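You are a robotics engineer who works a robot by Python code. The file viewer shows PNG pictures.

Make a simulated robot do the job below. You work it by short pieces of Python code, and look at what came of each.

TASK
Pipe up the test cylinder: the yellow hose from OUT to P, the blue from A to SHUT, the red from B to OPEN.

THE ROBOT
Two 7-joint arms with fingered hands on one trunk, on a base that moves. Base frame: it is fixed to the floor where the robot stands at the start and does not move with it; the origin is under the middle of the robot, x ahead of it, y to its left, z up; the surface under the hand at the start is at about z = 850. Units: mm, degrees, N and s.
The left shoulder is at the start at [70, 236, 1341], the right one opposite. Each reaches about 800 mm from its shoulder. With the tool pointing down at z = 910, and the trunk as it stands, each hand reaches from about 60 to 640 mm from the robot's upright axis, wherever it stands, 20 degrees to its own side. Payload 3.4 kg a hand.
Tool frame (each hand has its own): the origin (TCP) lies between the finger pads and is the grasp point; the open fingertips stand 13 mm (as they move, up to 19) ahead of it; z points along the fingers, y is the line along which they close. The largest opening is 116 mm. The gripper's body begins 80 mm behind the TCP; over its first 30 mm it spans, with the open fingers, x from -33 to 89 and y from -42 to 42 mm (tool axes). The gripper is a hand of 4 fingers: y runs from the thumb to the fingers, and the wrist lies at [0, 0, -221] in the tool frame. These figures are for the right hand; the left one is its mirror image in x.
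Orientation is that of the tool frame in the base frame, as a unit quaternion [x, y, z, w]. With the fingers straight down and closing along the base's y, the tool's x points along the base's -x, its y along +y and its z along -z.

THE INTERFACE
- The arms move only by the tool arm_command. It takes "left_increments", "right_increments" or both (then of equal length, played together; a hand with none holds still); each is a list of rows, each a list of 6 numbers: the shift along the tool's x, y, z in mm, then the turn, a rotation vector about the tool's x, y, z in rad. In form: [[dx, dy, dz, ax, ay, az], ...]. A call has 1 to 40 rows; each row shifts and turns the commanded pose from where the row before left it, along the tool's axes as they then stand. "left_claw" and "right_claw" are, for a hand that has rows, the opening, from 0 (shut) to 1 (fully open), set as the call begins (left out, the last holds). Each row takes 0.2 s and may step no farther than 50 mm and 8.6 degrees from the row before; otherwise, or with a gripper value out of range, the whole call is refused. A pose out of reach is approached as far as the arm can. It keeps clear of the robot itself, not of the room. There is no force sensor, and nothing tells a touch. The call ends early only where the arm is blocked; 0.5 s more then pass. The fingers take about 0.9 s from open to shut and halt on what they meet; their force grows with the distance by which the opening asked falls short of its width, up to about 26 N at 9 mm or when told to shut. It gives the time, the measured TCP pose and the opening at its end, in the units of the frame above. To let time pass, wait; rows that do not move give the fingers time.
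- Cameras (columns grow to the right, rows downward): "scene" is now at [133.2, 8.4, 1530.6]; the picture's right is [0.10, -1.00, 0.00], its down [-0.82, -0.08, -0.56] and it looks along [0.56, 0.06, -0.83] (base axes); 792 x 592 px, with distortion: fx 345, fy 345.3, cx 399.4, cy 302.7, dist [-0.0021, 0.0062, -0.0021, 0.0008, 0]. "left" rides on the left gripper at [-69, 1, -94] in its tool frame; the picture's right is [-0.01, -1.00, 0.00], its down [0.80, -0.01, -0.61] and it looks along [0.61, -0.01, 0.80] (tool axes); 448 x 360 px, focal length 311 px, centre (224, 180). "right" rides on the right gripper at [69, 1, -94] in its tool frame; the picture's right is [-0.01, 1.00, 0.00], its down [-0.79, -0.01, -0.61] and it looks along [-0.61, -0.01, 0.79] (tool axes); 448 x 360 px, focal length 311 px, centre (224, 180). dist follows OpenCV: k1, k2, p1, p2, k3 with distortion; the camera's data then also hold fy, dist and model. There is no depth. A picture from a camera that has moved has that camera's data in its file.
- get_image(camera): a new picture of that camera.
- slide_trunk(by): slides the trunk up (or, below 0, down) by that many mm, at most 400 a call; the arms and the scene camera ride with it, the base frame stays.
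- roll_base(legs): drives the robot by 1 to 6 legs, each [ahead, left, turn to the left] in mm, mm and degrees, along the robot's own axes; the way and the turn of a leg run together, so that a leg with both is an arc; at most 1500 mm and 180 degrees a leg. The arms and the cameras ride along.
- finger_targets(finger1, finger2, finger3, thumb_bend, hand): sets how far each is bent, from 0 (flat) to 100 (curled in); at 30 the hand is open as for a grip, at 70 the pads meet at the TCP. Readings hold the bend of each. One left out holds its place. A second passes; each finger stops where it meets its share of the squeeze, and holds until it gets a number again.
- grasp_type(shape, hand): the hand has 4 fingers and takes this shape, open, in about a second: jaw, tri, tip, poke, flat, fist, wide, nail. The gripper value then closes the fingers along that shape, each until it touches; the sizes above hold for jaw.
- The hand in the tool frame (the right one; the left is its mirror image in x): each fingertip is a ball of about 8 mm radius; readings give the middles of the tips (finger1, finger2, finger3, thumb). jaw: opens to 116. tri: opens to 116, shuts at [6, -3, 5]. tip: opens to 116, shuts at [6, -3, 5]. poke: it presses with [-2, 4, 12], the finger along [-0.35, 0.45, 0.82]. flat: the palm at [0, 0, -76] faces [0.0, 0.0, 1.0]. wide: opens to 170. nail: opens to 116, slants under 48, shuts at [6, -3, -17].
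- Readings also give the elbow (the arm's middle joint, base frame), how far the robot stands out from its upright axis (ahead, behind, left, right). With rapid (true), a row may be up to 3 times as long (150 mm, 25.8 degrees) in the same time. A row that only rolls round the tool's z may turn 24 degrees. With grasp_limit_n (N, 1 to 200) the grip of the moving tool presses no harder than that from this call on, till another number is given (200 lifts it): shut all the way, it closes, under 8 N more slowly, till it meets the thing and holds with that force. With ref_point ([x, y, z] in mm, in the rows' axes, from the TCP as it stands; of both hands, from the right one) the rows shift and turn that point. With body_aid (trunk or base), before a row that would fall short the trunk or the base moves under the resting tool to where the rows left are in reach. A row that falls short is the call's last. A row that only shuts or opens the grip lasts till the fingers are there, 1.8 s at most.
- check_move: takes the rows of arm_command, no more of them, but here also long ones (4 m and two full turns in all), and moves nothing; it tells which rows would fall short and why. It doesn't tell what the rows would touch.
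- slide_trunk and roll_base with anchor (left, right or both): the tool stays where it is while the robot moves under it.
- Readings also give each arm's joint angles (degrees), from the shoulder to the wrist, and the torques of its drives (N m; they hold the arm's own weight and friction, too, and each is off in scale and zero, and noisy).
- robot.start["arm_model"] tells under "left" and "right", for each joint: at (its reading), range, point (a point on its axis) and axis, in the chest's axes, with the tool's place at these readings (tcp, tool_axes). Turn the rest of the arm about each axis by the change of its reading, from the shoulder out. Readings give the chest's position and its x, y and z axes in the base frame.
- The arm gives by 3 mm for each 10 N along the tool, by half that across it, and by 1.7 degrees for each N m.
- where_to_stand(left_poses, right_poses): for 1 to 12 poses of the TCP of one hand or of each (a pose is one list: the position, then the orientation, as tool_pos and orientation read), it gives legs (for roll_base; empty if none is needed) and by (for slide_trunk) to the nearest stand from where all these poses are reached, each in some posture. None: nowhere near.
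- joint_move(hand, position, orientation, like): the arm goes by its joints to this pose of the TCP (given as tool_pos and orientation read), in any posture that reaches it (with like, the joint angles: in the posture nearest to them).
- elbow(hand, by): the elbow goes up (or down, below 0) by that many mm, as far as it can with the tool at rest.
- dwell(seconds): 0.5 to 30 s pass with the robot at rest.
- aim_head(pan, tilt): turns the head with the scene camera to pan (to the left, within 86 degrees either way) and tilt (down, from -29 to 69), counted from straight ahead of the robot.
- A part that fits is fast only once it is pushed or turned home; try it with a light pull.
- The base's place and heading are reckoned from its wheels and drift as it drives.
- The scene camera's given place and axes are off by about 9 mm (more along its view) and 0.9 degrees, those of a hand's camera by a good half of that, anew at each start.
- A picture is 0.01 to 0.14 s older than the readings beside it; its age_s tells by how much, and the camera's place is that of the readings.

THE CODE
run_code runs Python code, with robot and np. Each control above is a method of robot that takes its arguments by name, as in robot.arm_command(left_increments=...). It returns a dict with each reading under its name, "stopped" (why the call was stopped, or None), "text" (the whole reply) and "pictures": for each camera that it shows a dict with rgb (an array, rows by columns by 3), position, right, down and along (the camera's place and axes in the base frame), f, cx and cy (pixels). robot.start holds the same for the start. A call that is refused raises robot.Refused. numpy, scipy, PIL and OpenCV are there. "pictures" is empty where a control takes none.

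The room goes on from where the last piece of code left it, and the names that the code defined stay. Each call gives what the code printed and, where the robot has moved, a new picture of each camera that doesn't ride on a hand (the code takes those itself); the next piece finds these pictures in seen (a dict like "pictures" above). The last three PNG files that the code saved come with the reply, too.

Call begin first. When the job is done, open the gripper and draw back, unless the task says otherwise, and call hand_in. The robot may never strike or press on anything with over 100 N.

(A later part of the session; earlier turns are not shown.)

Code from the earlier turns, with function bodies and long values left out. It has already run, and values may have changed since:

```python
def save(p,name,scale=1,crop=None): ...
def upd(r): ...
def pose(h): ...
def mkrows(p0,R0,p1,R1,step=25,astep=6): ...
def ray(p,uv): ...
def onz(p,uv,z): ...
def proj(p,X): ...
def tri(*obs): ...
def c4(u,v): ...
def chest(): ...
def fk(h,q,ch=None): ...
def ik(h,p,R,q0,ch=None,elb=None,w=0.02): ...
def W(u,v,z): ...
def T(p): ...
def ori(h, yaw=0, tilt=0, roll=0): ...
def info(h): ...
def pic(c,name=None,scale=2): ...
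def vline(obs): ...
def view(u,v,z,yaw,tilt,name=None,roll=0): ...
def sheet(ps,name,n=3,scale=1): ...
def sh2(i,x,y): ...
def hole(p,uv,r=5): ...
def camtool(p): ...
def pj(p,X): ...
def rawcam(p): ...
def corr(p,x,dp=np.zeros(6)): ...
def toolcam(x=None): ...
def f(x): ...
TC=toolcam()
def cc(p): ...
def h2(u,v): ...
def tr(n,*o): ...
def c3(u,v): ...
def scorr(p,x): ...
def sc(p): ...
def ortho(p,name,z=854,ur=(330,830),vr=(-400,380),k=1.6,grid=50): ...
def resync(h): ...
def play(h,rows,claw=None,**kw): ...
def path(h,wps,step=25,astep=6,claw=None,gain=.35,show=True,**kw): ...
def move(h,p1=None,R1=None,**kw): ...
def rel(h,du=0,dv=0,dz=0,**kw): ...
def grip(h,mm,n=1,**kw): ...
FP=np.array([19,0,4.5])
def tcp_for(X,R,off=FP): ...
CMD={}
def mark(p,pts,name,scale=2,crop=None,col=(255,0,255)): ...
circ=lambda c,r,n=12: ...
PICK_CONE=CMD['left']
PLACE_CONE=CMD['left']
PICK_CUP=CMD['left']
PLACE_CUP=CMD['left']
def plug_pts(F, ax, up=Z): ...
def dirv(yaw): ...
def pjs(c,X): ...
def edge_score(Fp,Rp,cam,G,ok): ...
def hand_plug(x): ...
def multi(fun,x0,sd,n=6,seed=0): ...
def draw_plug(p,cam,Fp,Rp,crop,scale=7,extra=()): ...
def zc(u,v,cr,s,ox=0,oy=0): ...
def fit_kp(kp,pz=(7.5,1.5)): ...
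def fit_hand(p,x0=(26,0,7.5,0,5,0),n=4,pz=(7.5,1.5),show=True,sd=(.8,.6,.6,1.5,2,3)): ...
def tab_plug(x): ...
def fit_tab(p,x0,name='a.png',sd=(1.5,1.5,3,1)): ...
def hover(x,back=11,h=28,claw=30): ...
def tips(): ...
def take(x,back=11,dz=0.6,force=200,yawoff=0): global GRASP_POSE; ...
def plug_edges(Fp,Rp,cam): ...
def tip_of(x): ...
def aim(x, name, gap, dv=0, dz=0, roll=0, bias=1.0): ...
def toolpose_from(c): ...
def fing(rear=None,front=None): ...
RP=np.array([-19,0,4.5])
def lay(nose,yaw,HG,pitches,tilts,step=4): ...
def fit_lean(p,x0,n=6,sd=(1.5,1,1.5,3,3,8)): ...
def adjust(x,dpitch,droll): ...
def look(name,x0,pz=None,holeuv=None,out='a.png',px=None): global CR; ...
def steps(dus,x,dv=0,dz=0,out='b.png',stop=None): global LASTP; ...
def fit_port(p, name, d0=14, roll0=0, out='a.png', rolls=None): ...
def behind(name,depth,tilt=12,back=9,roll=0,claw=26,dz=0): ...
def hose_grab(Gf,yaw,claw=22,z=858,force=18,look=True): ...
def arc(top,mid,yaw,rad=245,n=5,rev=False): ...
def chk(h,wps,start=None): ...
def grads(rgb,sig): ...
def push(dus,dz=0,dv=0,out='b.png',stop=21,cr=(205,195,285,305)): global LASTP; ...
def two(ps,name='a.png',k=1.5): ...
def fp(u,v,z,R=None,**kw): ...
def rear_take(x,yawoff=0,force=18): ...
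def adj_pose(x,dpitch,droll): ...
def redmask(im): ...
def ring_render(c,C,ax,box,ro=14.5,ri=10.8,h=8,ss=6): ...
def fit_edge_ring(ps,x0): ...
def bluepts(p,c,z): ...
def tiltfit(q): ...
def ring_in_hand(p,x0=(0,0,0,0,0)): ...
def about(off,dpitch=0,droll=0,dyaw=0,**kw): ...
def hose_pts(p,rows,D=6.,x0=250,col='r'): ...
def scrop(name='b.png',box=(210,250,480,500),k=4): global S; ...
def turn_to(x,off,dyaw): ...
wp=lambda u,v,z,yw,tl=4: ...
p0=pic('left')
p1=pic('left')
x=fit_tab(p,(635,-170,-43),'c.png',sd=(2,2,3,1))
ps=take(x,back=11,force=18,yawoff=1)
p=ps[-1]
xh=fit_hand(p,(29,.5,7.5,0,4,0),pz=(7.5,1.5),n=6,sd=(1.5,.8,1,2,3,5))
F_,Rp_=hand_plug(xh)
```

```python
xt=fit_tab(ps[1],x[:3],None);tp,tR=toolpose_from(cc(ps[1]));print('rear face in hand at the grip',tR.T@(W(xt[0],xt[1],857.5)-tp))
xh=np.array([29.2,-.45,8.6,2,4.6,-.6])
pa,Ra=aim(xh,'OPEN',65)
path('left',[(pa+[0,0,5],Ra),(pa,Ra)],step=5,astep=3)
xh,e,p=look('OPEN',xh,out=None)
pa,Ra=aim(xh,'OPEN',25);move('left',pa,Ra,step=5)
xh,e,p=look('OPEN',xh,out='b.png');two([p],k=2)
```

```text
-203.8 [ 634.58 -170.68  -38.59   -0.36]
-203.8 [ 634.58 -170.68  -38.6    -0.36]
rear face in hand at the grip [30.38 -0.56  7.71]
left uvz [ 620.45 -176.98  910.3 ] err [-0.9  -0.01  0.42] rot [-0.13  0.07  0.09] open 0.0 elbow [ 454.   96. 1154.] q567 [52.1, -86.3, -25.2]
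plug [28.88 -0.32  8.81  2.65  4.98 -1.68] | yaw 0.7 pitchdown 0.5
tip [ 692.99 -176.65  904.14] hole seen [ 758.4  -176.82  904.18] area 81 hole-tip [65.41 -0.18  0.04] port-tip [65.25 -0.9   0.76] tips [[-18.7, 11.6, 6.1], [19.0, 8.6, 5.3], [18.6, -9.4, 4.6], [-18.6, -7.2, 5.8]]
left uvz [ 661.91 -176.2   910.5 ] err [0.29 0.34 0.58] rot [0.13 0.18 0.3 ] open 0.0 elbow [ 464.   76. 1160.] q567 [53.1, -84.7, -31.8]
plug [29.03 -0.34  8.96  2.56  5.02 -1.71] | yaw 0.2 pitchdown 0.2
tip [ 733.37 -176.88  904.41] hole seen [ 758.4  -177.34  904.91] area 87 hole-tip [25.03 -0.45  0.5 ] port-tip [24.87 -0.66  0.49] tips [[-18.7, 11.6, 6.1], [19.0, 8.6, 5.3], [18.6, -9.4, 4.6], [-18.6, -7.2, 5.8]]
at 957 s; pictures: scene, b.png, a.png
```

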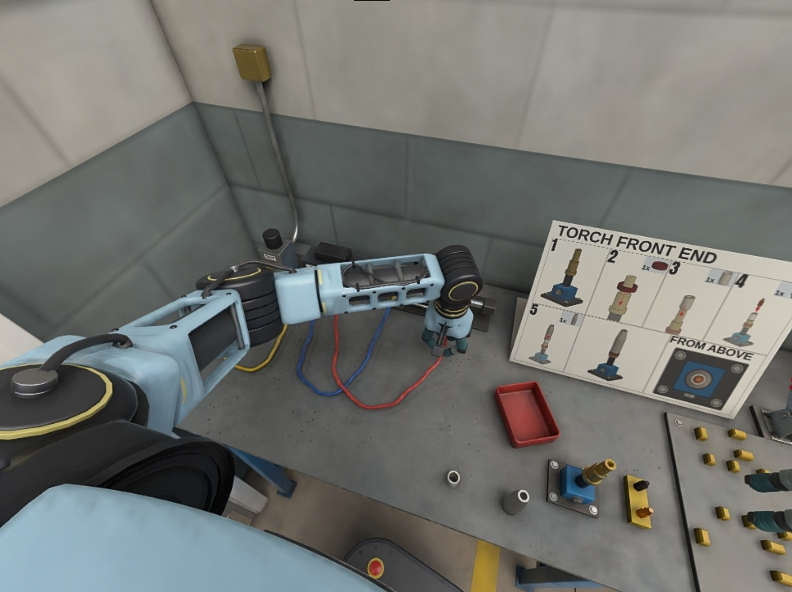

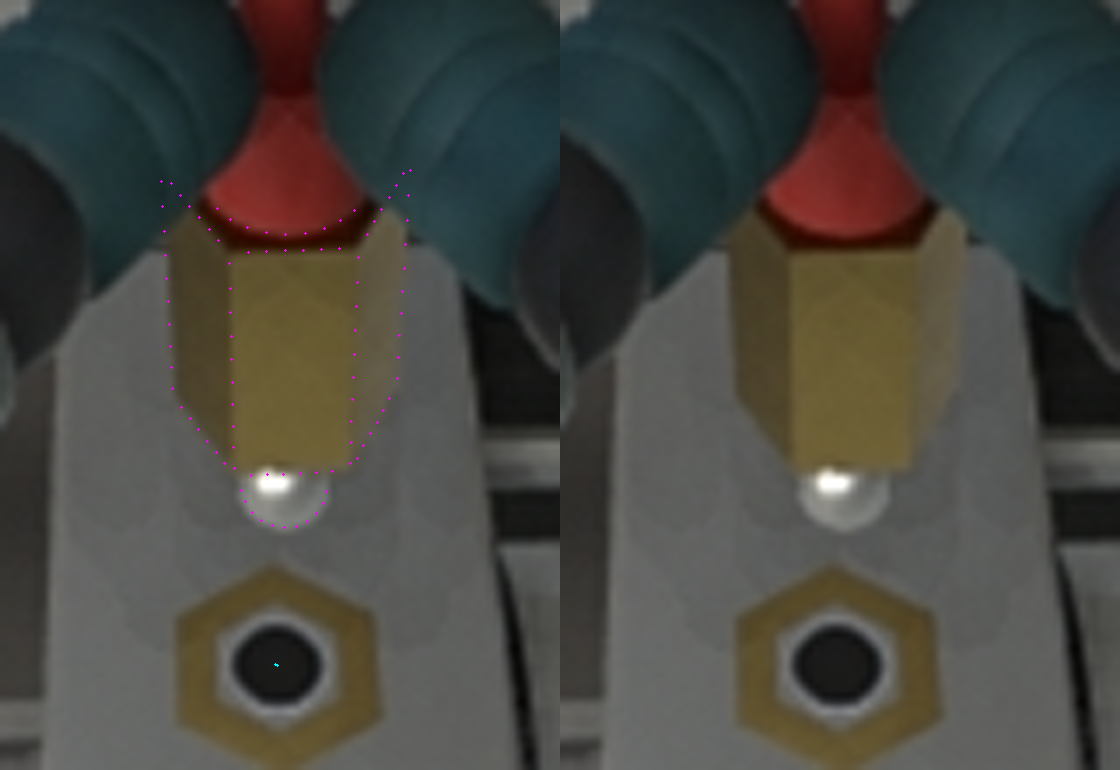

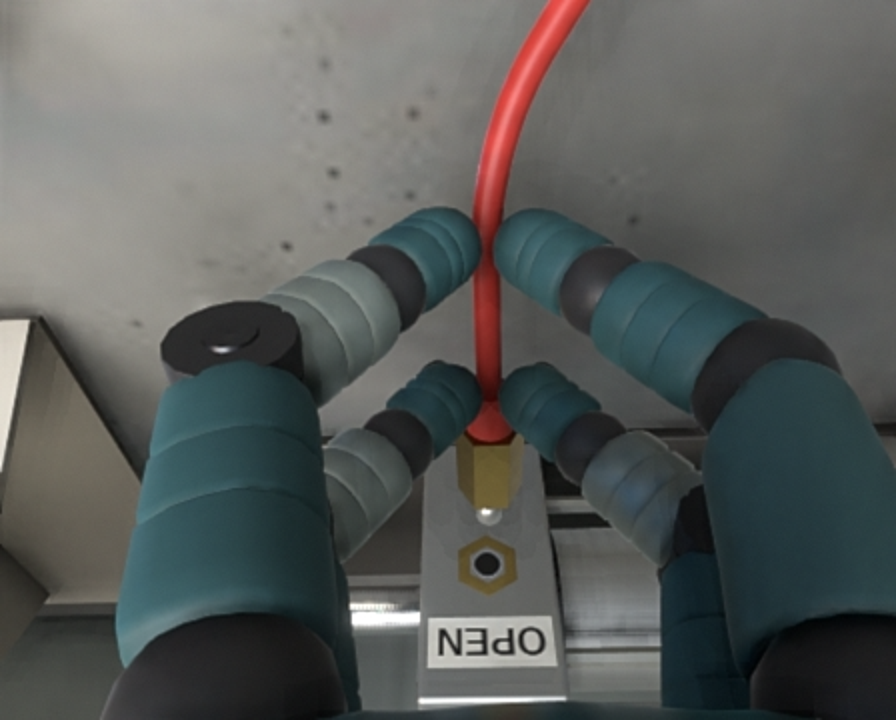

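```python
rel('left',du=13,dv=-.5,dz=.5,step=3)
xh,e,p=look('OPEN',xh,out='a.png')
if np.hypot(e[1],e[2])<1.8:
    rel('left',du=3,dv=.7*e[1],dz=.5*e[2],step=1.5)
    xh=steps([3,3,3,3,3,2,2,2,1.5],xh,stop=1.2)
```

```text
left uvz [ 675.54 -177.6   910.4 ] err [ 0.81 -0.68 -0.22] rot [0.09 0.12 0.19] open 0.0 elbow [ 468.   69. 1162.] q567 [53.5, -84.2, -33.9]
plug [29.2  -0.32  9.15  2.75  5.03 -1.07] | yaw 0.3 pitchdown 0.3
tip [ 747.08 -178.46  904.37] hole seen [ 758.4  -177.81  904.74] area 89 hole-tip [11.32  0.66  0.37] port-tip [11.16  0.91  0.53] tips [[-18.7, 11.6, 6.1], [19.0, 8.6, 5.3], [18.6, -9.4, 4.6], [-18.6, -7.2, 5.8]]
left uvz [ 678.07 -175.91  911.5 ] err [0.34 0.55 0.69] rot [0.09 0.12 0.08] open 0.0 elbow [ 471.   64. 1161.] q567 [53.6, -84.1, -34.4]
cmd u 680.7 tcp [ 681.31 -177.6   909.45] plug [29.37 -0.33  9.29  2.58  4.84 -2.11] tip [ 753.45 -178.36  903.87] tq567 [-0.2, 0.1, 0.21]
cmd u 683.7 tcp [ 684.55 -177.62  910.91] plug [29.48 -0.32  9.4   2.78  4.8  -1.39] tip [ 756.81 -178.28  905.26] tq567 [-0.15, 0.11, 0.18]
cmd u 686.7 tcp [ 687.33 -177.54  910.5 ] plug [29.62 -0.37  9.51  3.04  4.85 -1.57] tip [ 759.75 -178.03  904.8 ] tq567 [-0.18, 0.17, 0.2]
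cmd u 689.7 tcp [ 689.07 -177.31  910.29] plug [29.68 -0.5   9.61  3.29  4.64 -0.57] tip [ 761.56 -177.52  904.6 ] tq567 [-0.64, 0.49, 0.15]
cmd u 692.7 tcp [ 690.44 -177.81  910.17] plug [29.76 -0.56  9.71  3.23  4.13 -0.32] tip [ 762.99 -177.8   904.63] tq567 [-1.11, 0.91, 0.21]
cmd u 694.7 tcp [ 693.94 -177.77  911.18] plug [29.86 -0.57  9.83  3.16  4.67 -0.49] tip [ 766.63 -177.85  905.2 ] tq567 [-0.88, 0.58, 0.25]
cmd u 696.7 tcp [ 695.19 -177.77  910.09] plug [29.84 -0.46  9.89  2.97  4.74 -1.14] tip [ 767.85 -178.11  903.92] tq567 [-1.29, 0.97, 0.21]
cmd u 698.7 tcp [ 695.29 -177.44  911.13] plug [29.42 -0.53  9.87  3.14  5.05 -0.91] tip [ 767.51 -177.65  904.49] tq567 [-1.56, 1.34, 0.21]
cmd u 700.2 tcp [ 696.12 -178.61  911.33] plug [29.08 -0.57  9.86  3.96  5.42 -1.34] tip [ 768.   -178.23  904.36] tq567 [-1.98, 1.66, 0.2]
force stop
at 966 s; pictures: scene, a.png, b.png
```

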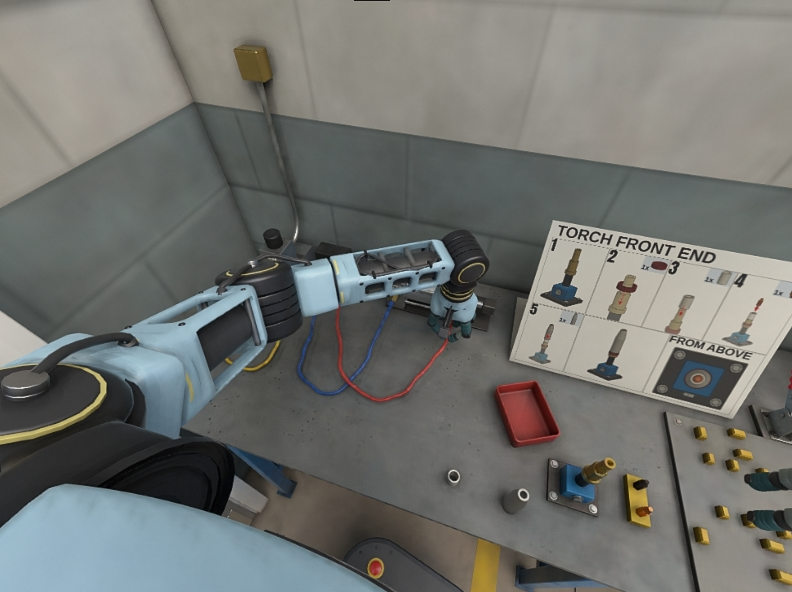

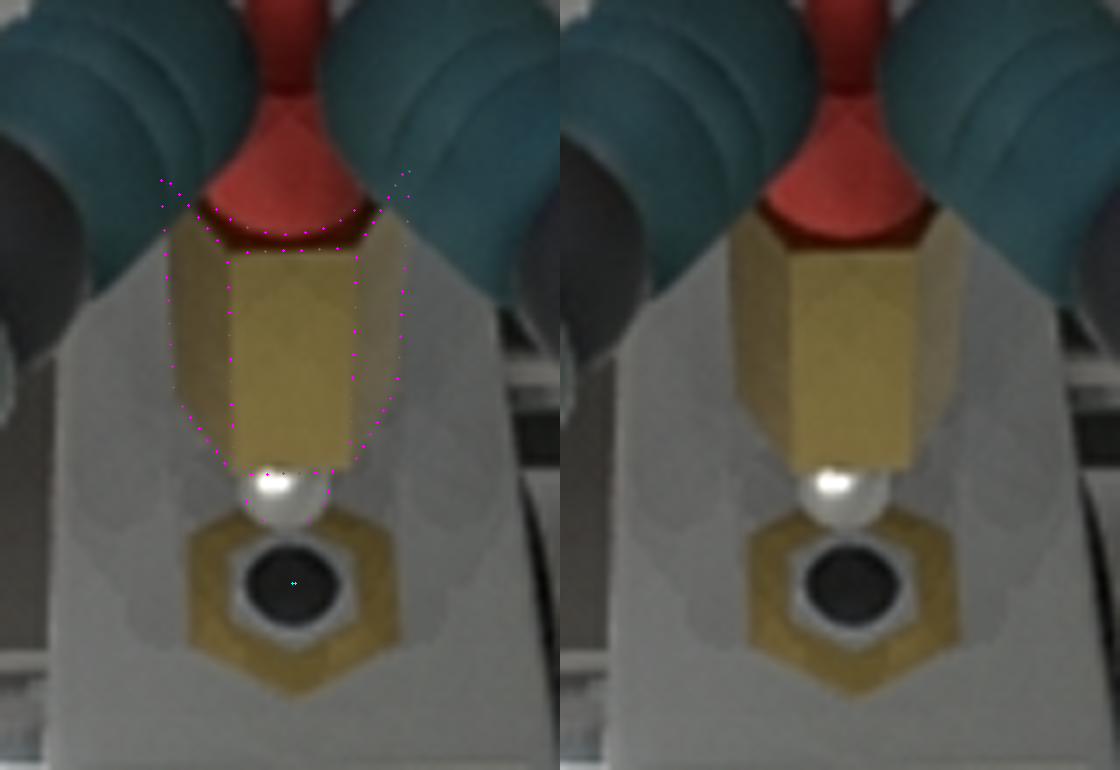

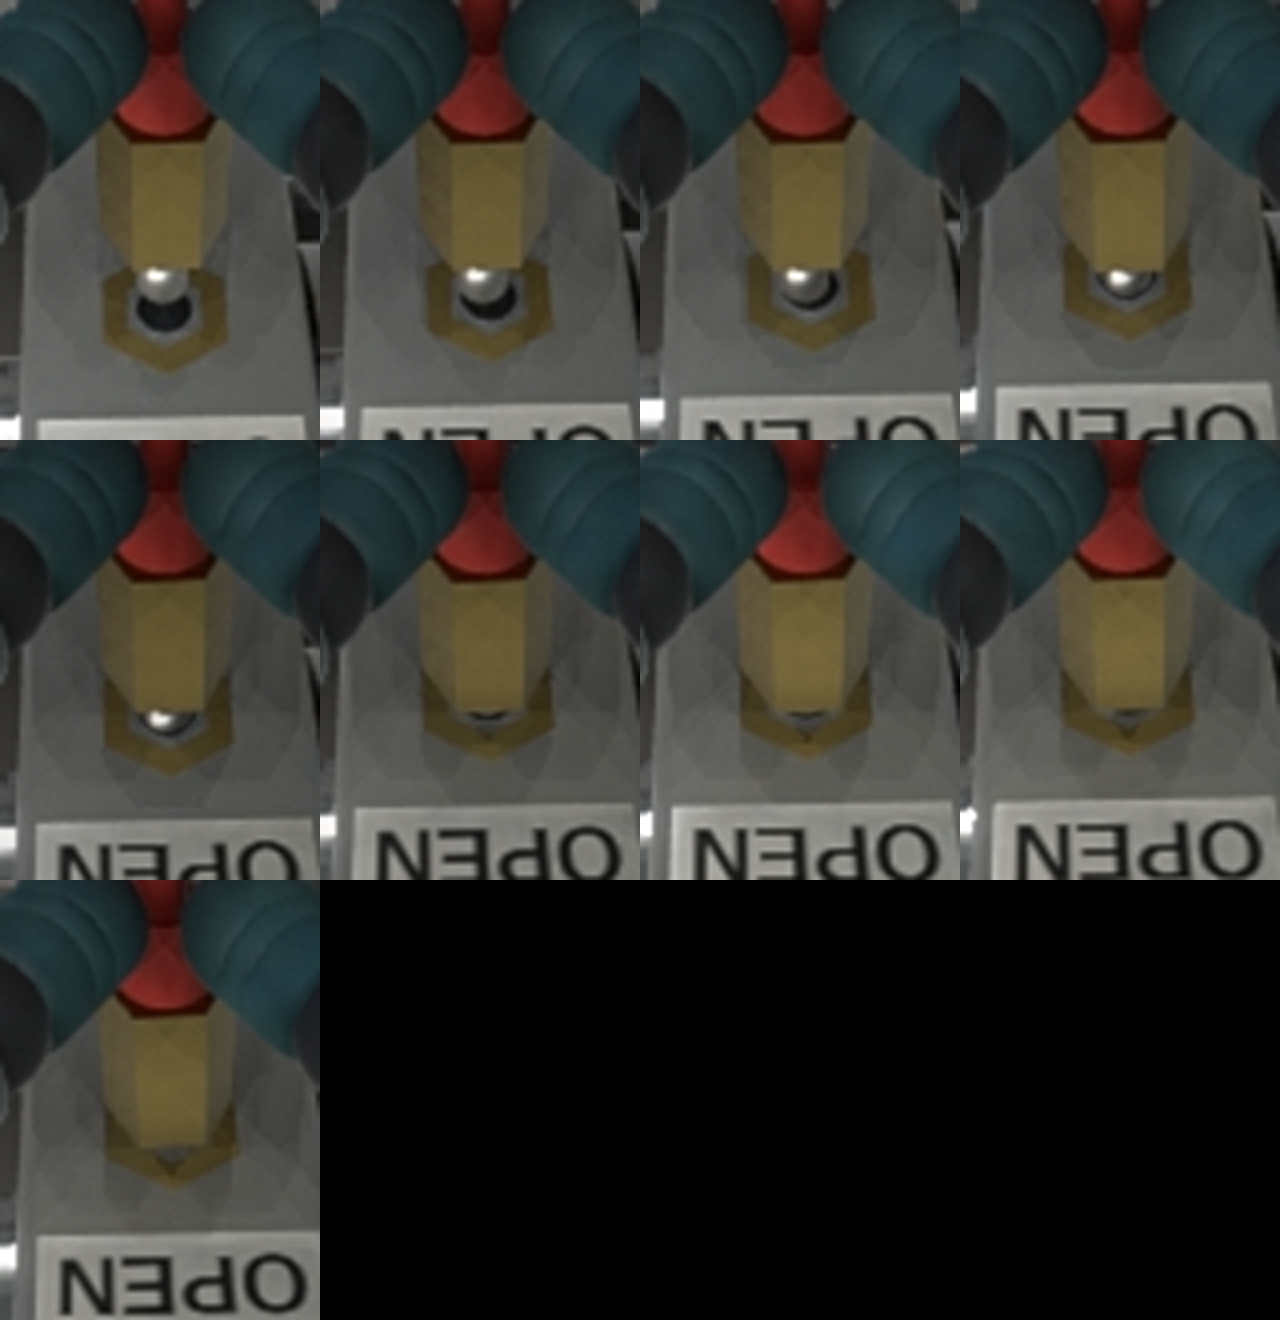

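```python
rel('left',du=-4,step=1.5)
grip('left',28,n=2)
p0=pic('left')
p_,R_=CMD['left'];move('left',p_+R_@[0,0,-25],R_,step=5,gain=0)
p=pic('left');xp=fit_port(p,'OPEN',d0=11,roll0=0,out='b.png');two([p0,p])
ortho(cc(p),'c.png',z=901,ur=(620,770),vr=(-250,-100),k=5,grid=20)
```

```text
left uvz [ 695.76 -178.32  911.1 ] err [-0.46 -1.86  0.29] rot [0.1  0.23 0.31] open 0.0 elbow [ 477.   54. 1166.] q567 [54.0, -83.2, -37.9]
open 28.3 [[-19.3, 22.0, 4.1], [19.2, 21.5, 5.1], [18.5, -21.7, 3.9], [-17.9, -22.1, 5.1]]
left uvz [ 694.13 -178.77  935.4 ] err [ 0.48 -2.29 -0.28] rot [0.09 0.12 0.19] open 28.3 elbow [ 479.   60. 1175.] q567 [55.0, -86.8, -36.4]
depth 9.8 roll -2 [-0.29 -0.02  0.55 -0.94] -183.5
at 970 s; pictures: scene, b.png, a.png, c.png
```

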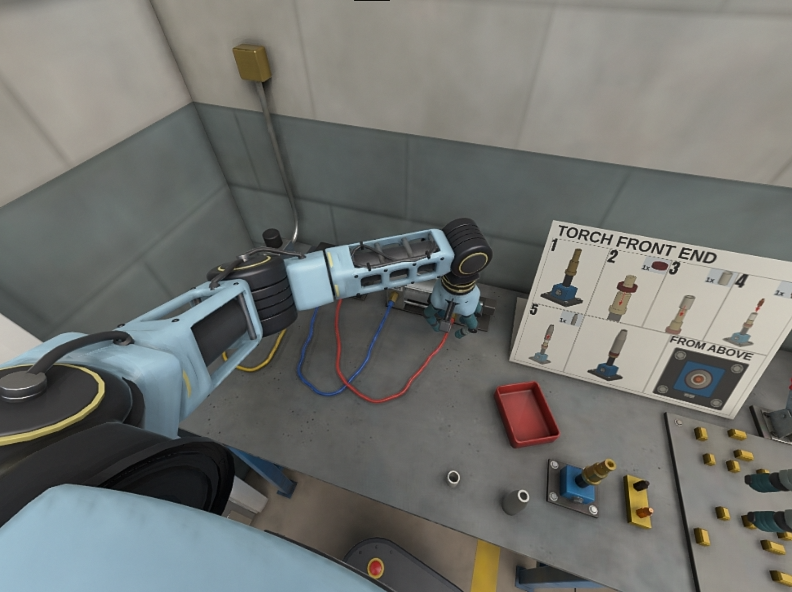

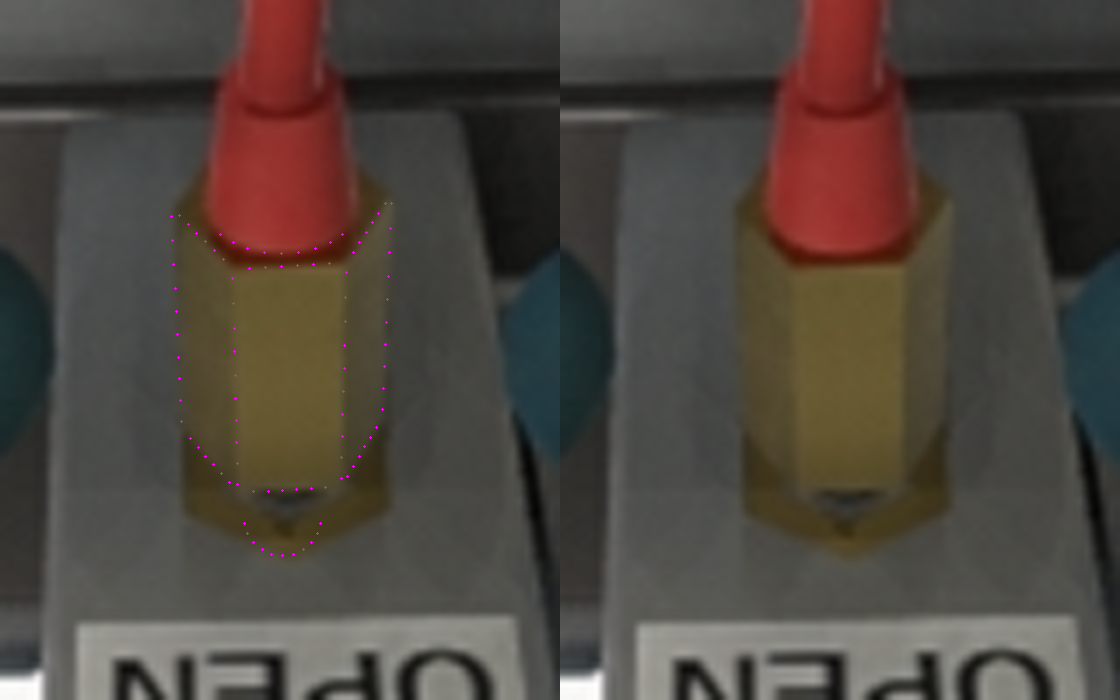

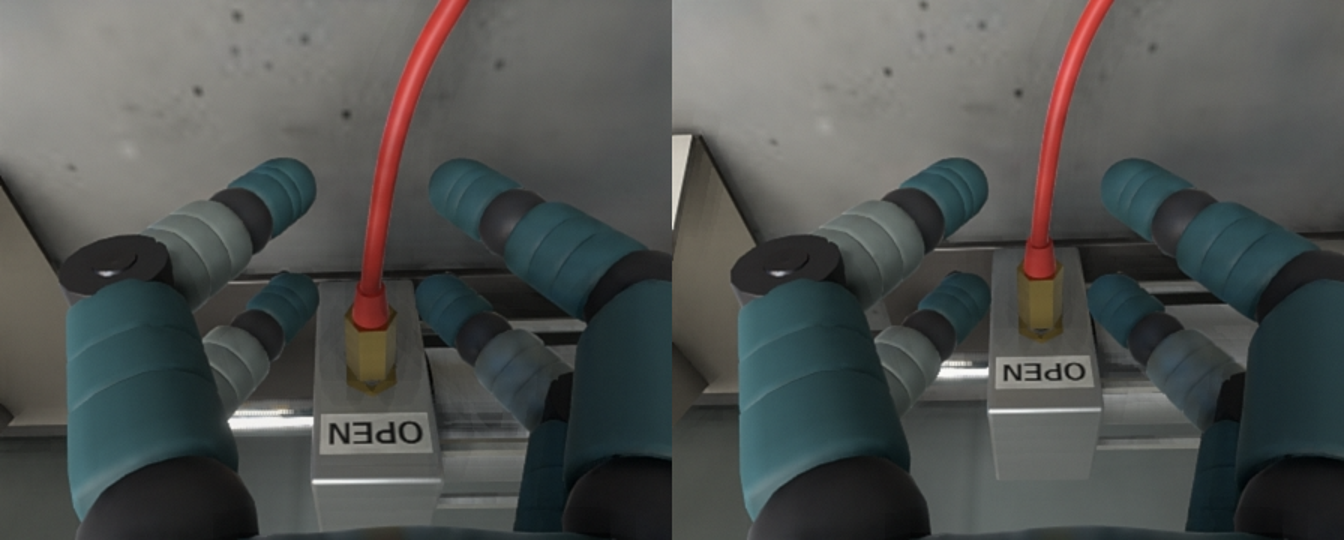

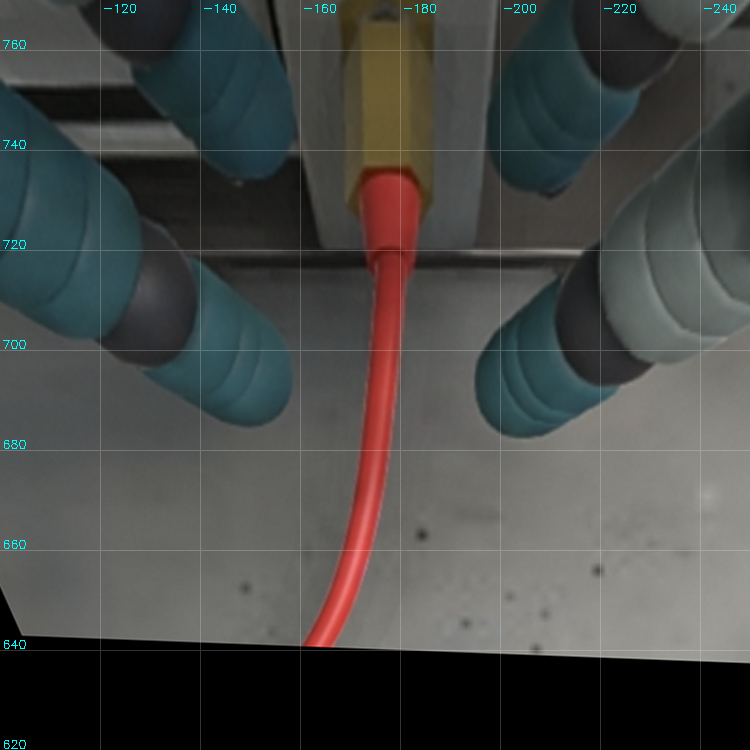

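```python
p0=behind('OPEN',10.2,tilt=5,roll=0,dz=.2)
grip('left',0,n=1,grasp_limit_n=10);grip('left',0,n=3,grasp_limit_n=200)
p1=pic('left');two([p0,p1])
push([2]*8)
```

```text
left uvz [ 696.71 -180.07  933.7 ] err [ 0.77 -2.52  0.87] rot [ 0.24 -0.22 -0.16] open 24.8 elbow [ 480.   55. 1171.] q567 [55.1, -86.8, -35.2]
left uvz [ 698.09 -178.02  908.7 ] err [-0.03 -0.47  0.77] rot [-0.11 -0.18 -0.06] open 25.0 elbow [ 479.   49. 1164.] q567 [54.0, -83.3, -36.6]
front pair off by [-0.3  -1.25  0.49]
open 0.3 [[-18.8, 10.4, 6.2], [19.5, 8.5, 5.5], [18.8, -10.8, 4.4], [-19.1, -6.2, 5.5]]
open 0.3 [[-19.3, 9.0, 4.7], [19.3, 7.9, 4.3], [18.9, -11.0, 4.0], [-19.1, -6.2, 5.5]]
cmd [ 700.12 -177.55  907.93] tcp [ 698.09 -178.77  908.35] F~3 tq567 [-0.77, 0.67, 0.15] front [[19.3, 7.9, 4.3], [18.9, -11.0, 4.0]]
cmd [ 702.12 -177.55  907.93] tcp [ 699.74 -179.41  907.91] F~8 tq567 [-1.56, 1.36, 0.18] front [[19.3, 7.9, 4.3], [18.9, -11.0, 4.0]]
cmd [ 704.12 -177.55  907.93] tcp [ 700.16 -179.15  907.  ] F~13 tq567 [-2.6, 1.99, 0.18] front [[19.3, 7.9, 4.3], [18.9, -11.0, 4.0]]
cmd [ 706.12 -177.55  907.93] tcp [ 700.5  -179.11  907.48] F~15 tq567 [-2.8, 2.44, 0.16] front [[19.3, 7.9, 4.3], [18.9, -11.0, 4.0]]
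cmd [ 708.12 -177.55  907.93] tcp [ 700.52 -179.83  907.84] F~19 tq567 [-3.3, 2.99, 0.19] front [[19.3, 7.9, 4.3], [18.9, -11.0, 4.0]]
cmd [ 710.12 -177.55  907.93] tcp [ 704.59 -179.52  908.1 ] F~17 tq567 [-2.92, 2.84, 0.17] front [[19.3, 7.9, 4.3], [18.9, -11.0, 4.0]]
cmd [ 712.12 -177.55  907.93] tcp [ 704.87 -179.35  908.54] F~20 tq567 [-3.34, 3.2, 0.15] front [[19.3, 7.9, 4.3], [18.9, -11.0, 4.0]]
cmd [ 714.12 -177.55  907.93] tcp [ 704.88 -178.99  908.66] F~22 tq567 [-3.75, 3.64, 0.21] front [[19.3, 7.9, 4.3], [18.9, -11.0, 4.0]]
force stop
at 981 s; pictures: scene, a.png, b.png
```

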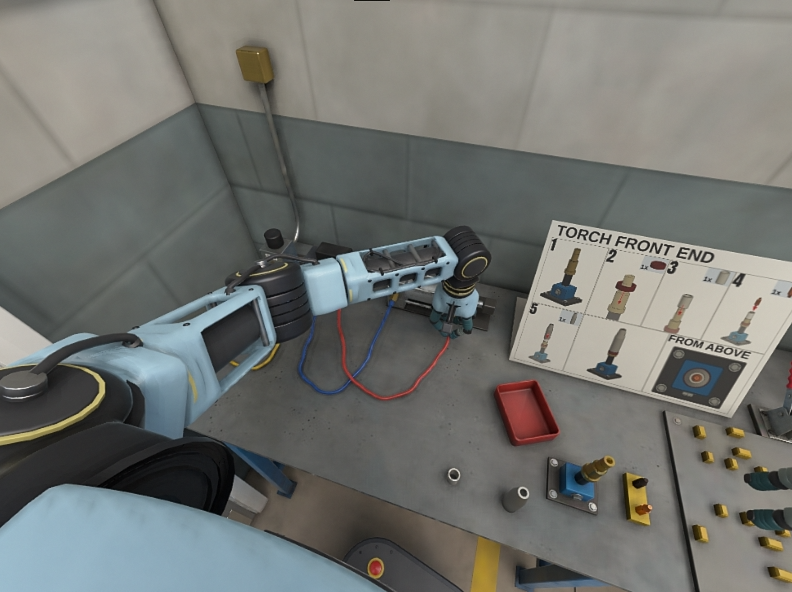

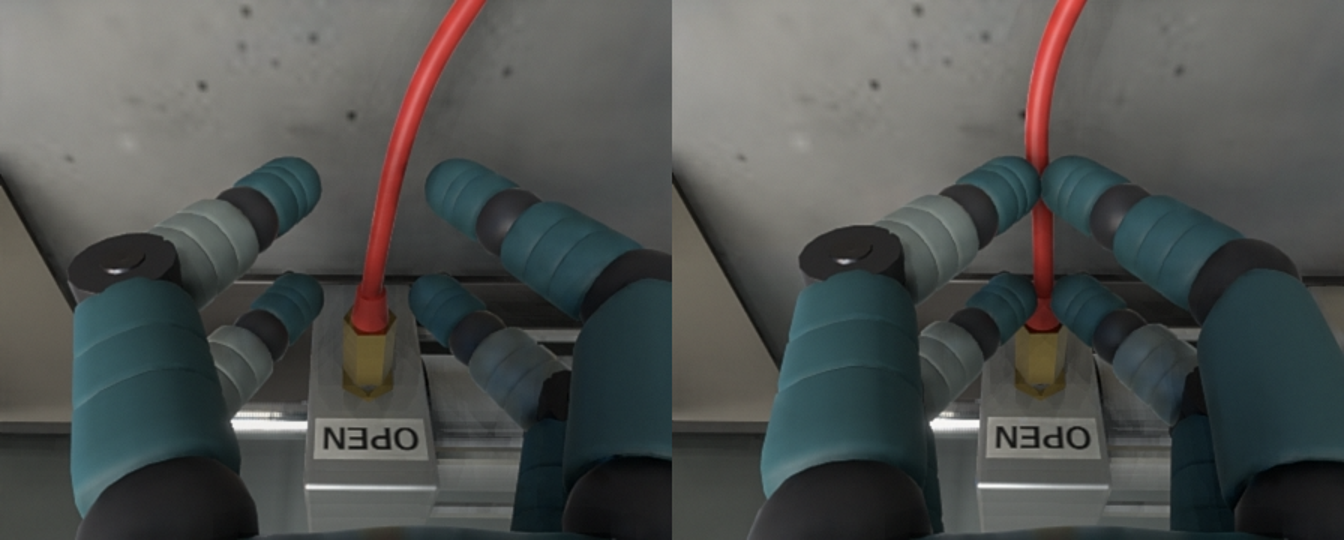

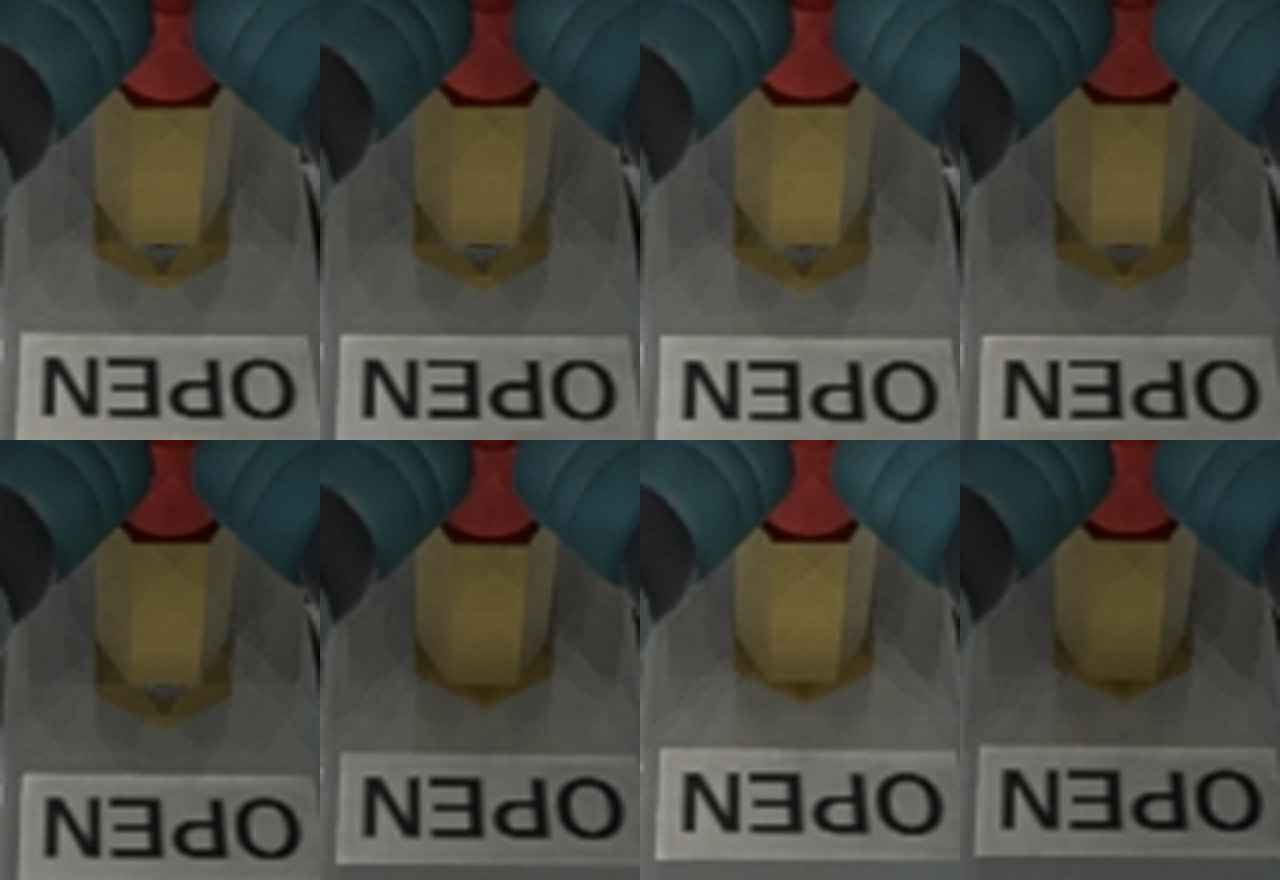

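```python
push([-10,-3,-2,5])
grip('left',30)
rel('left',du=-12,dz=40,step=8)
rel('left',du=-20,dz=70,step=20)
move('left',W(640,270,1060),ori('left',0,10))
S=pic('scene'); ortho(sc(S),'a.png')
print('cone',T(PICK_CONE[0]),T(PLACE_CONE[0]),'cup',T(PICK_CUP[0]),T(PLACE_CUP[0]))
for nm,P_ in[('pc',PICK_CONE),('plc',PLACE_CONE),('pu',PICK_CUP),('plu',PLACE_CUP)]:print(nm,T(P_[0]+P_[1]@FP),T(P_[1][:,0]))
```

```text
cmd [ 704.12 -177.55  907.93] tcp [ 704.42 -178.52  909.4 ] F~3 tq567 [-0.74, 0.38, 0.27] front [[19.1, 8.4, 3.0], [18.9, -11.0, 4.0]]
cmd [ 701.12 -177.55  907.93] tcp [ 703.66 -177.77  908.54] F~-4 tq567 [0.29, -0.53, 0.32] front [[19.1, 8.4, 3.0], [18.9, -11.0, 4.0]]
cmd [ 699.12 -177.55  907.93] tcp [ 703.95 -178.66  907.85] F~-7 tq567 [0.84, -0.93, 0.33] front [[19.1, 8.4, 3.0], [18.9, -11.0, 4.0]]
cmd [ 704.12 -177.55  907.93] tcp [ 704.44 -178.75  907.74] F~2 tq567 [-0.48, 0.53, 0.2] front [[19.1, 8.4, 3.0], [18.9, -11.0, 4.0]]
open 31.8 [[-18.8, 23.9, 3.3], [18.9, 24.1, 5.4], [19.8, -23.7, 4.2], [-19.7, -23.1, 3.7]]
left uvz [ 692.87 -177.98  946.7 ] err [ 0.75 -0.43 -1.23] rot [-0.1  -0.18 -0.17] open 31.6 elbow [ 478.   64. 1177.] q567 [57.0, -88.2, -34.0]
left uvz [ 673.97 -178.17 1017.6 ] err [ 1.86 -0.62 -0.33] rot [-0.1  -0.18 -0.28] open 31.6 elbow [ 485.   76. 1194.] q567 [60.9, -97.9, -29.3]
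left uvz [ 640.99  271.82 1059.5 ] err [ 0.99  1.82 -0.5 ] rot [-0.16  0.09 -0.14] open 31.6 elbow [ 300.  269. 1329.] q567 [96.0, -70.0, -85.5]
cone [643.38  40.35 900.99] [ 396.38 -350.15  900.69] cup [570.93 154.44 871.29] [ 400.63 -249.46  870.99]
pc [662.38  40.33 896.49] [ 1. -0. -0.]
plc [ 415.38 -350.17  896.19] [ 1. -0. -0.]
pu [589.93 154.46 866.79] [ 1.  0. -0.]
plu [ 419.63 -249.44  866.49] [ 1.  0. -0.]
at 994 s; pictures: scene, b.png, a.png
```

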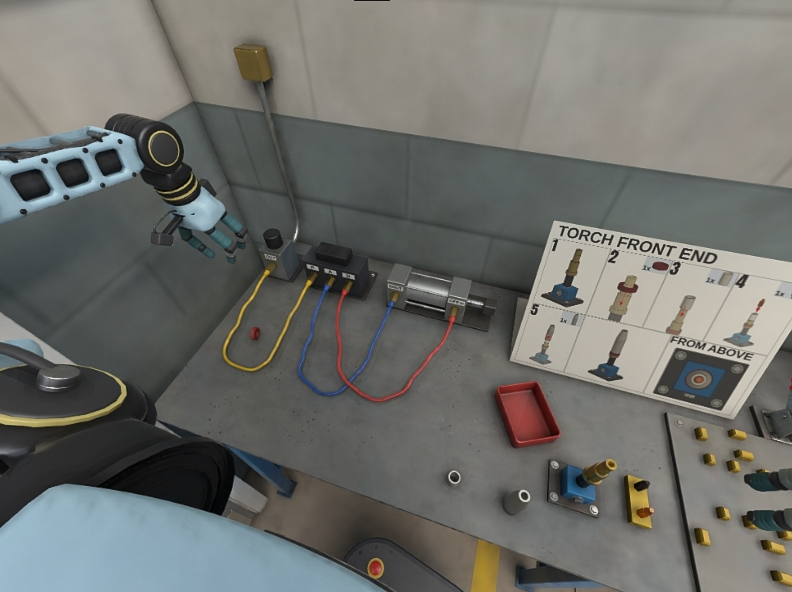

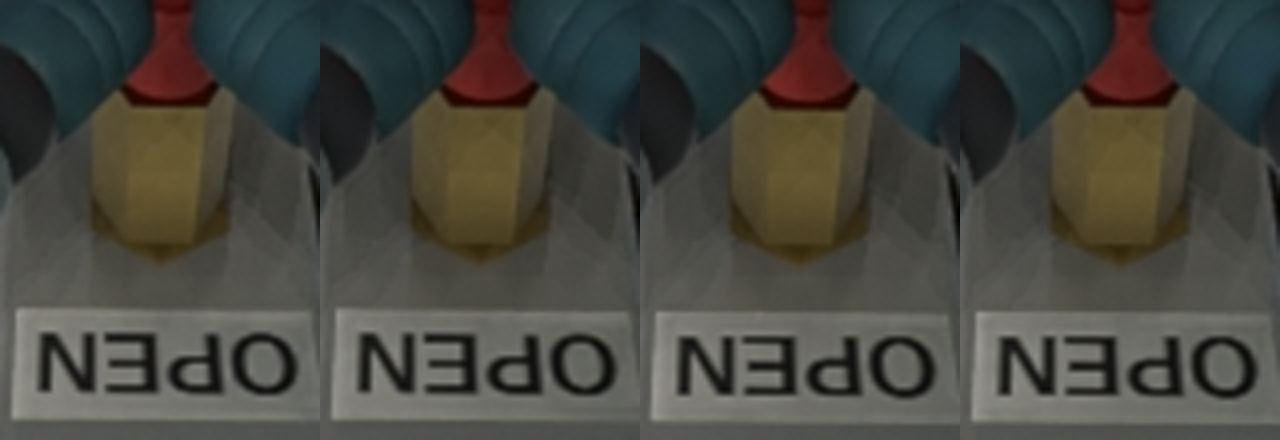

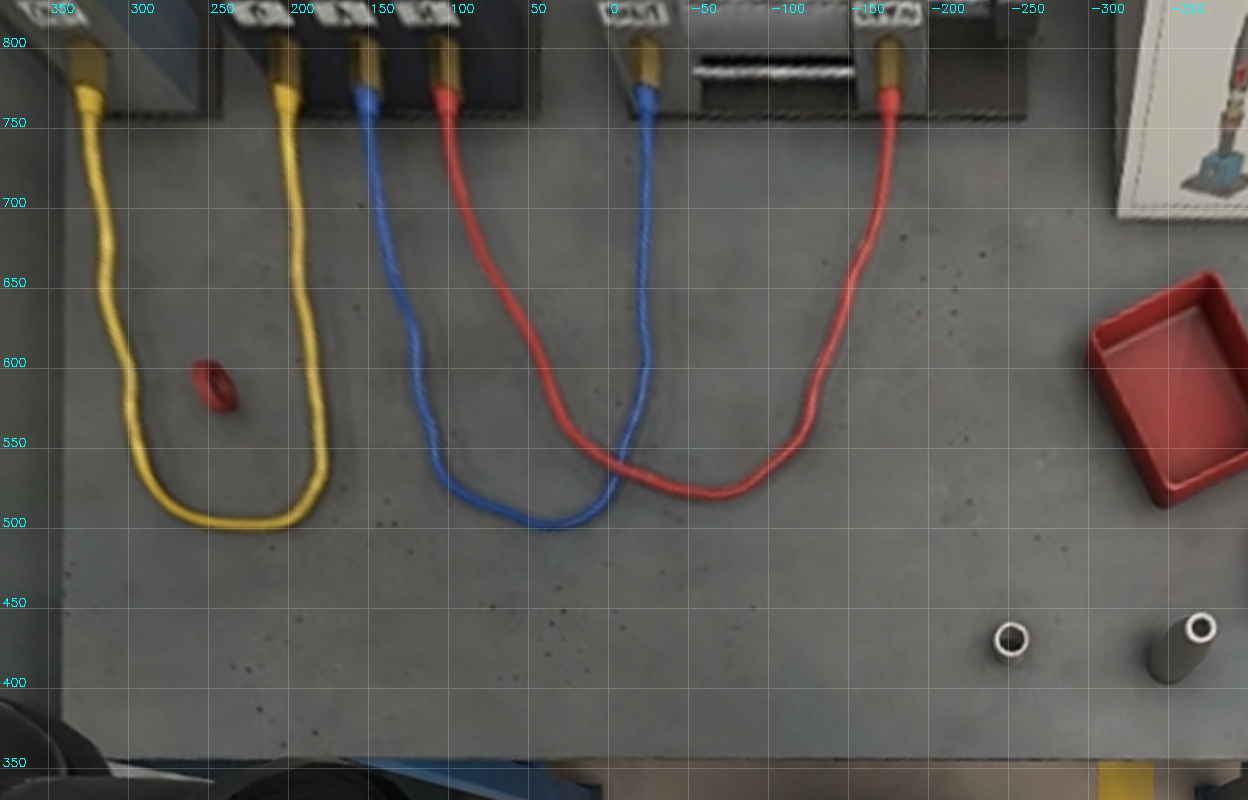

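```python
views=[]
for v_ in(226,100,-108):
    R=ori('left',0,-12)
    move('left',W(690,v_,975),R,step=25,claw=1.0,show=False);views.append(pic('left'))
two(views,'a.png',k=1.15)
for nm,q,r0 in[('OUT',0,None),('P',0,None),('A',1,None),('B',1,None),('SHUT',2,None),('OPEN',2,None)]:
    print(nm,end=' ');fit_port(views[q],nm,d0=15,out=None,rolls=[0,20,40])
```

```text
OUT depth 17.4 roll -4 [ 1.44  0.26 -0.51 -3.97] -196.5
P depth 16.7 roll 25 [-1.97  0.07 -1.46 -1.91] -203.6
A depth 14.5 roll 38 [0.07 0.   0.18 2.69] -206.1
B depth 16.9 roll 35 [ 0.05  0.12 -0.2  -3.36] -190.6
SHUT depth 16.1 roll 30 [-0.74 -0.01 -1.71 -1.56] -208.8
OPEN depth 15.1 roll 8 [ 0.92 -0.08 -0.86 -0.32] -218.0
at 1001 s; pictures: scene, a.png
```

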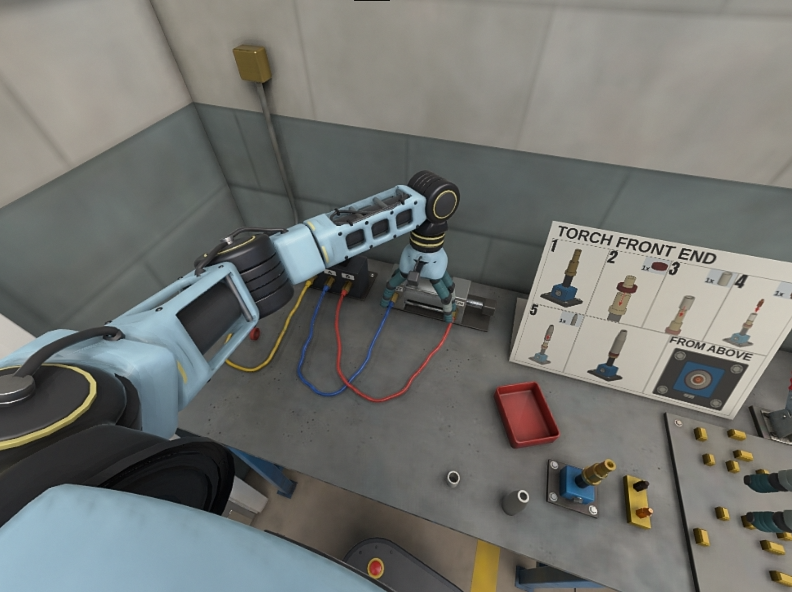

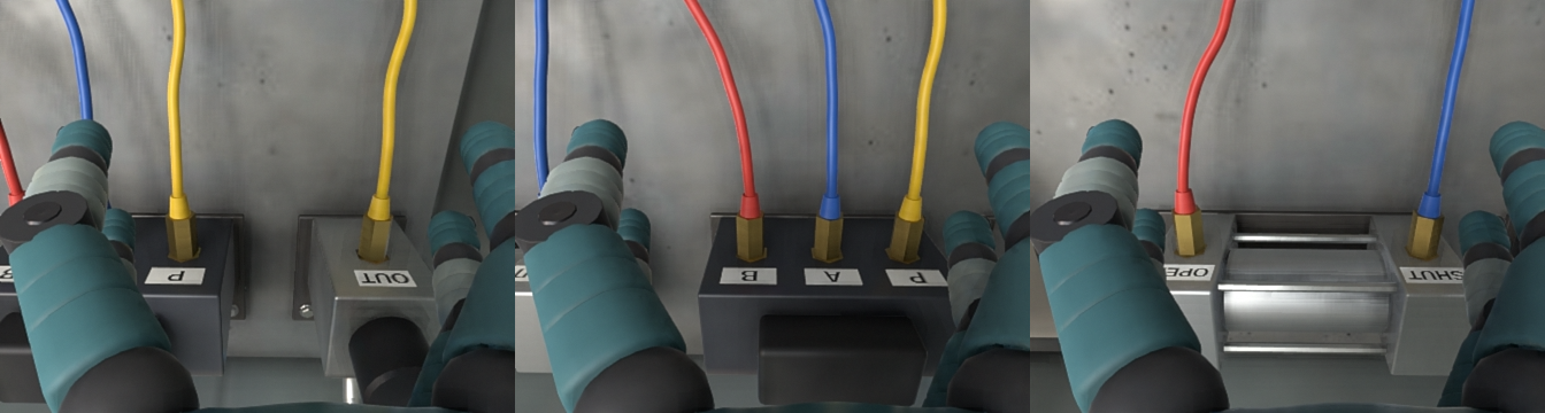

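```python
R=ori('left',8,2);G=W(583.4,237.9,865.5)
path('left',[(W(640,60,990),ori('left',4,0)),(tcp_for(G+[0,0,70],R,RP),R)],step=25,claw=28/116,show=False)
move('left',tcp_for(G+[0,0,32],R,RP),R,step=8);p=pic('left');xe,_=fit_edge_ring([p],[583.4,237.9,8.]);print(xe,_)
R=ori('left',xe[2],2);G=W(xe[0],xe[1],865.5)
move('left',tcp_for(G,R,RP),R,step=5,gain=0);p0=pic('left')
tp,tR=toolpose_from(cc(p0));xe,_=fit_edge_ring([p0],xe);er=W(xe[0],xe[1],865.3)-(tp+tR@RP);print('off',T(er),xe)
two([p,p0])
```

```text
left uvz [601.2  240.43 902.8 ] err [-0.85 -0.09  0.14] rot [-0.12  0.03 -0.3 ] open 27.1 elbow [ 331.  259. 1278.] q567 [88.6, -57.9, -71.6]
[582.35 237.97   8.2 ] 29.00781314641535
left uvz [600.54 241.6  870.  ] err [-0.45  0.95 -0.66] rot [-0.01  0.25 -0.05] open 27.1 elbow [ 335.  255. 1257.] q567 [86.8, -55.5, -72.1]
off [ 1.01 -0.74  0.57] [583.58 237.81   8.46]
at 1008 s; pictures: scene, a.png
```

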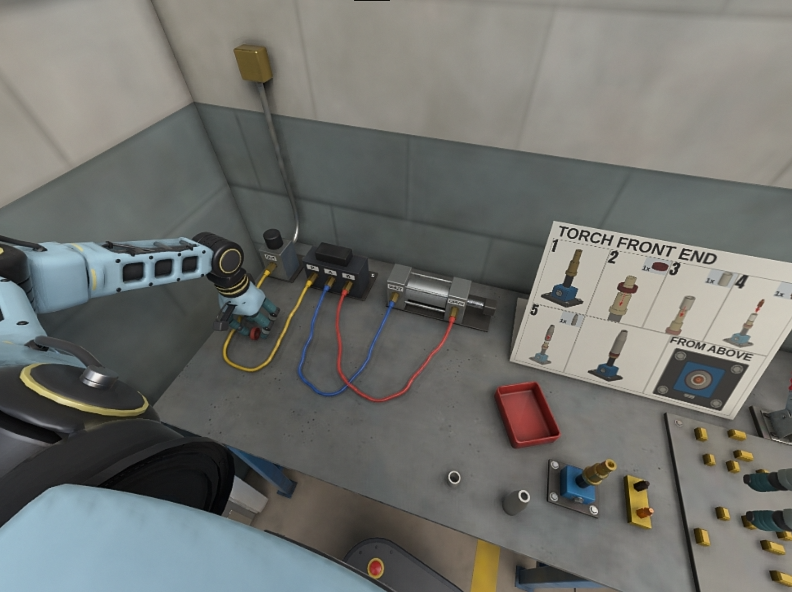

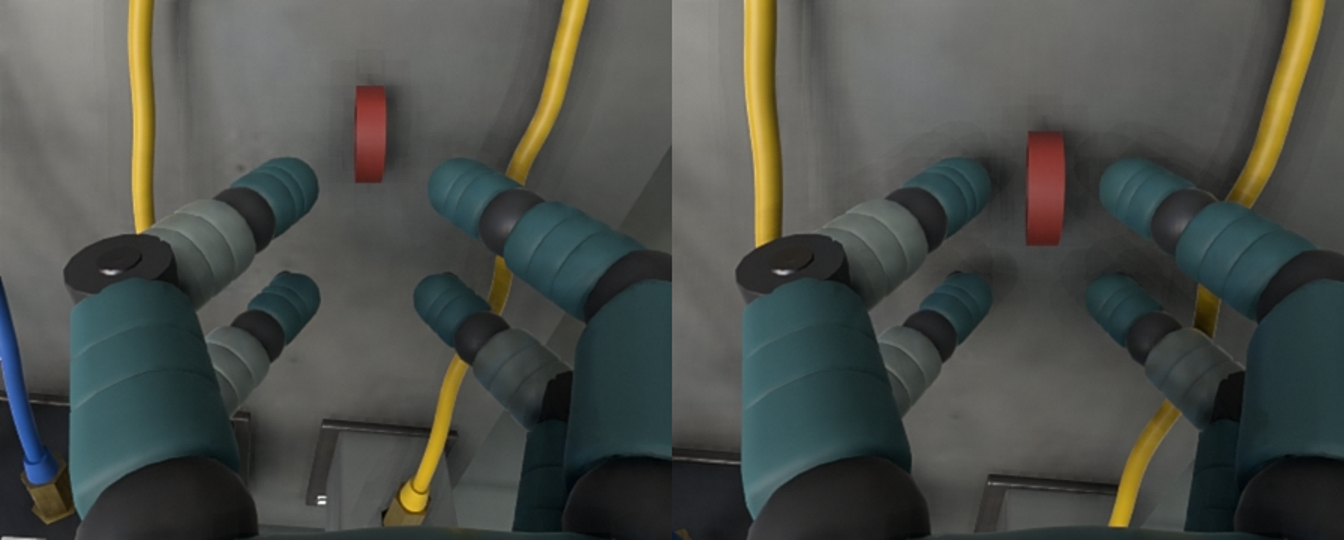

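```python
rel('left',du=.8,dv=-.3,step=1,show=False)
grip('left',0,n=1,grasp_limit_n=4);grip('left',0,n=3)
zpick=CMD['left'][0][2]
rel('left',dz=10,step=2.5,show=False);p0=pic('left');xr,Cr=ring_in_hand(p0,(0,-1,-2,8,0));ps=[p0]
if abs(xr[2])<6:
    rel('left',dz=55,step=8,show=False)
    R=ori('left',0,2);G=W(577,-97,865.5)
    move('left',tcp_for(G+[0,0,65],R,RP),R,step=15,gain=0);ps.append(pic('left'))
    move('left',tcp_for(G+[0,0,22],R,RP),R,step=8,gain=.35);ps.append(pic('left'))
    ortho(cc(ps[-1]),'b.png',z=855,ur=(500,660),vr=(-170,-10),k=5,grid=20)
two(ps,k=1.1)
```

```text
open 0.1 [[-18.9, 6.3, 5.4], [18.6, 6.4, 3.1], [18.8, -5.6, 4.3], [-20.1, -4.6, 3.8]]
open 0.1 [[-18.9, 6.3, 5.4], [18.6, 6.4, 3.1], [18.8, -5.6, 4.3], [-20.1, -4.6, 3.8]]
ring centre [585.79 238.24 872.43] rel [ 1.84  0.1  -2.75  7.05  2.36] 14
left uvz [595.54 -94.38 934.9 ] err [-0.29  2.62 -0.76] rot [ 0.16  0.25 -0.18] open 0.1 elbow [ 421.  162. 1171.] q567 [58.7, -89.2, -28.1]
left uvz [594.85 -95.66 891.  ] err [-0.98  1.34 -1.66] rot [ 0.27  0.24 -0.06] open 0.1 elbow [ 416.  154. 1158.] q567 [54.9, -83.9, -29.5]
at 1021 s; pictures: scene, b.png, a.png
```

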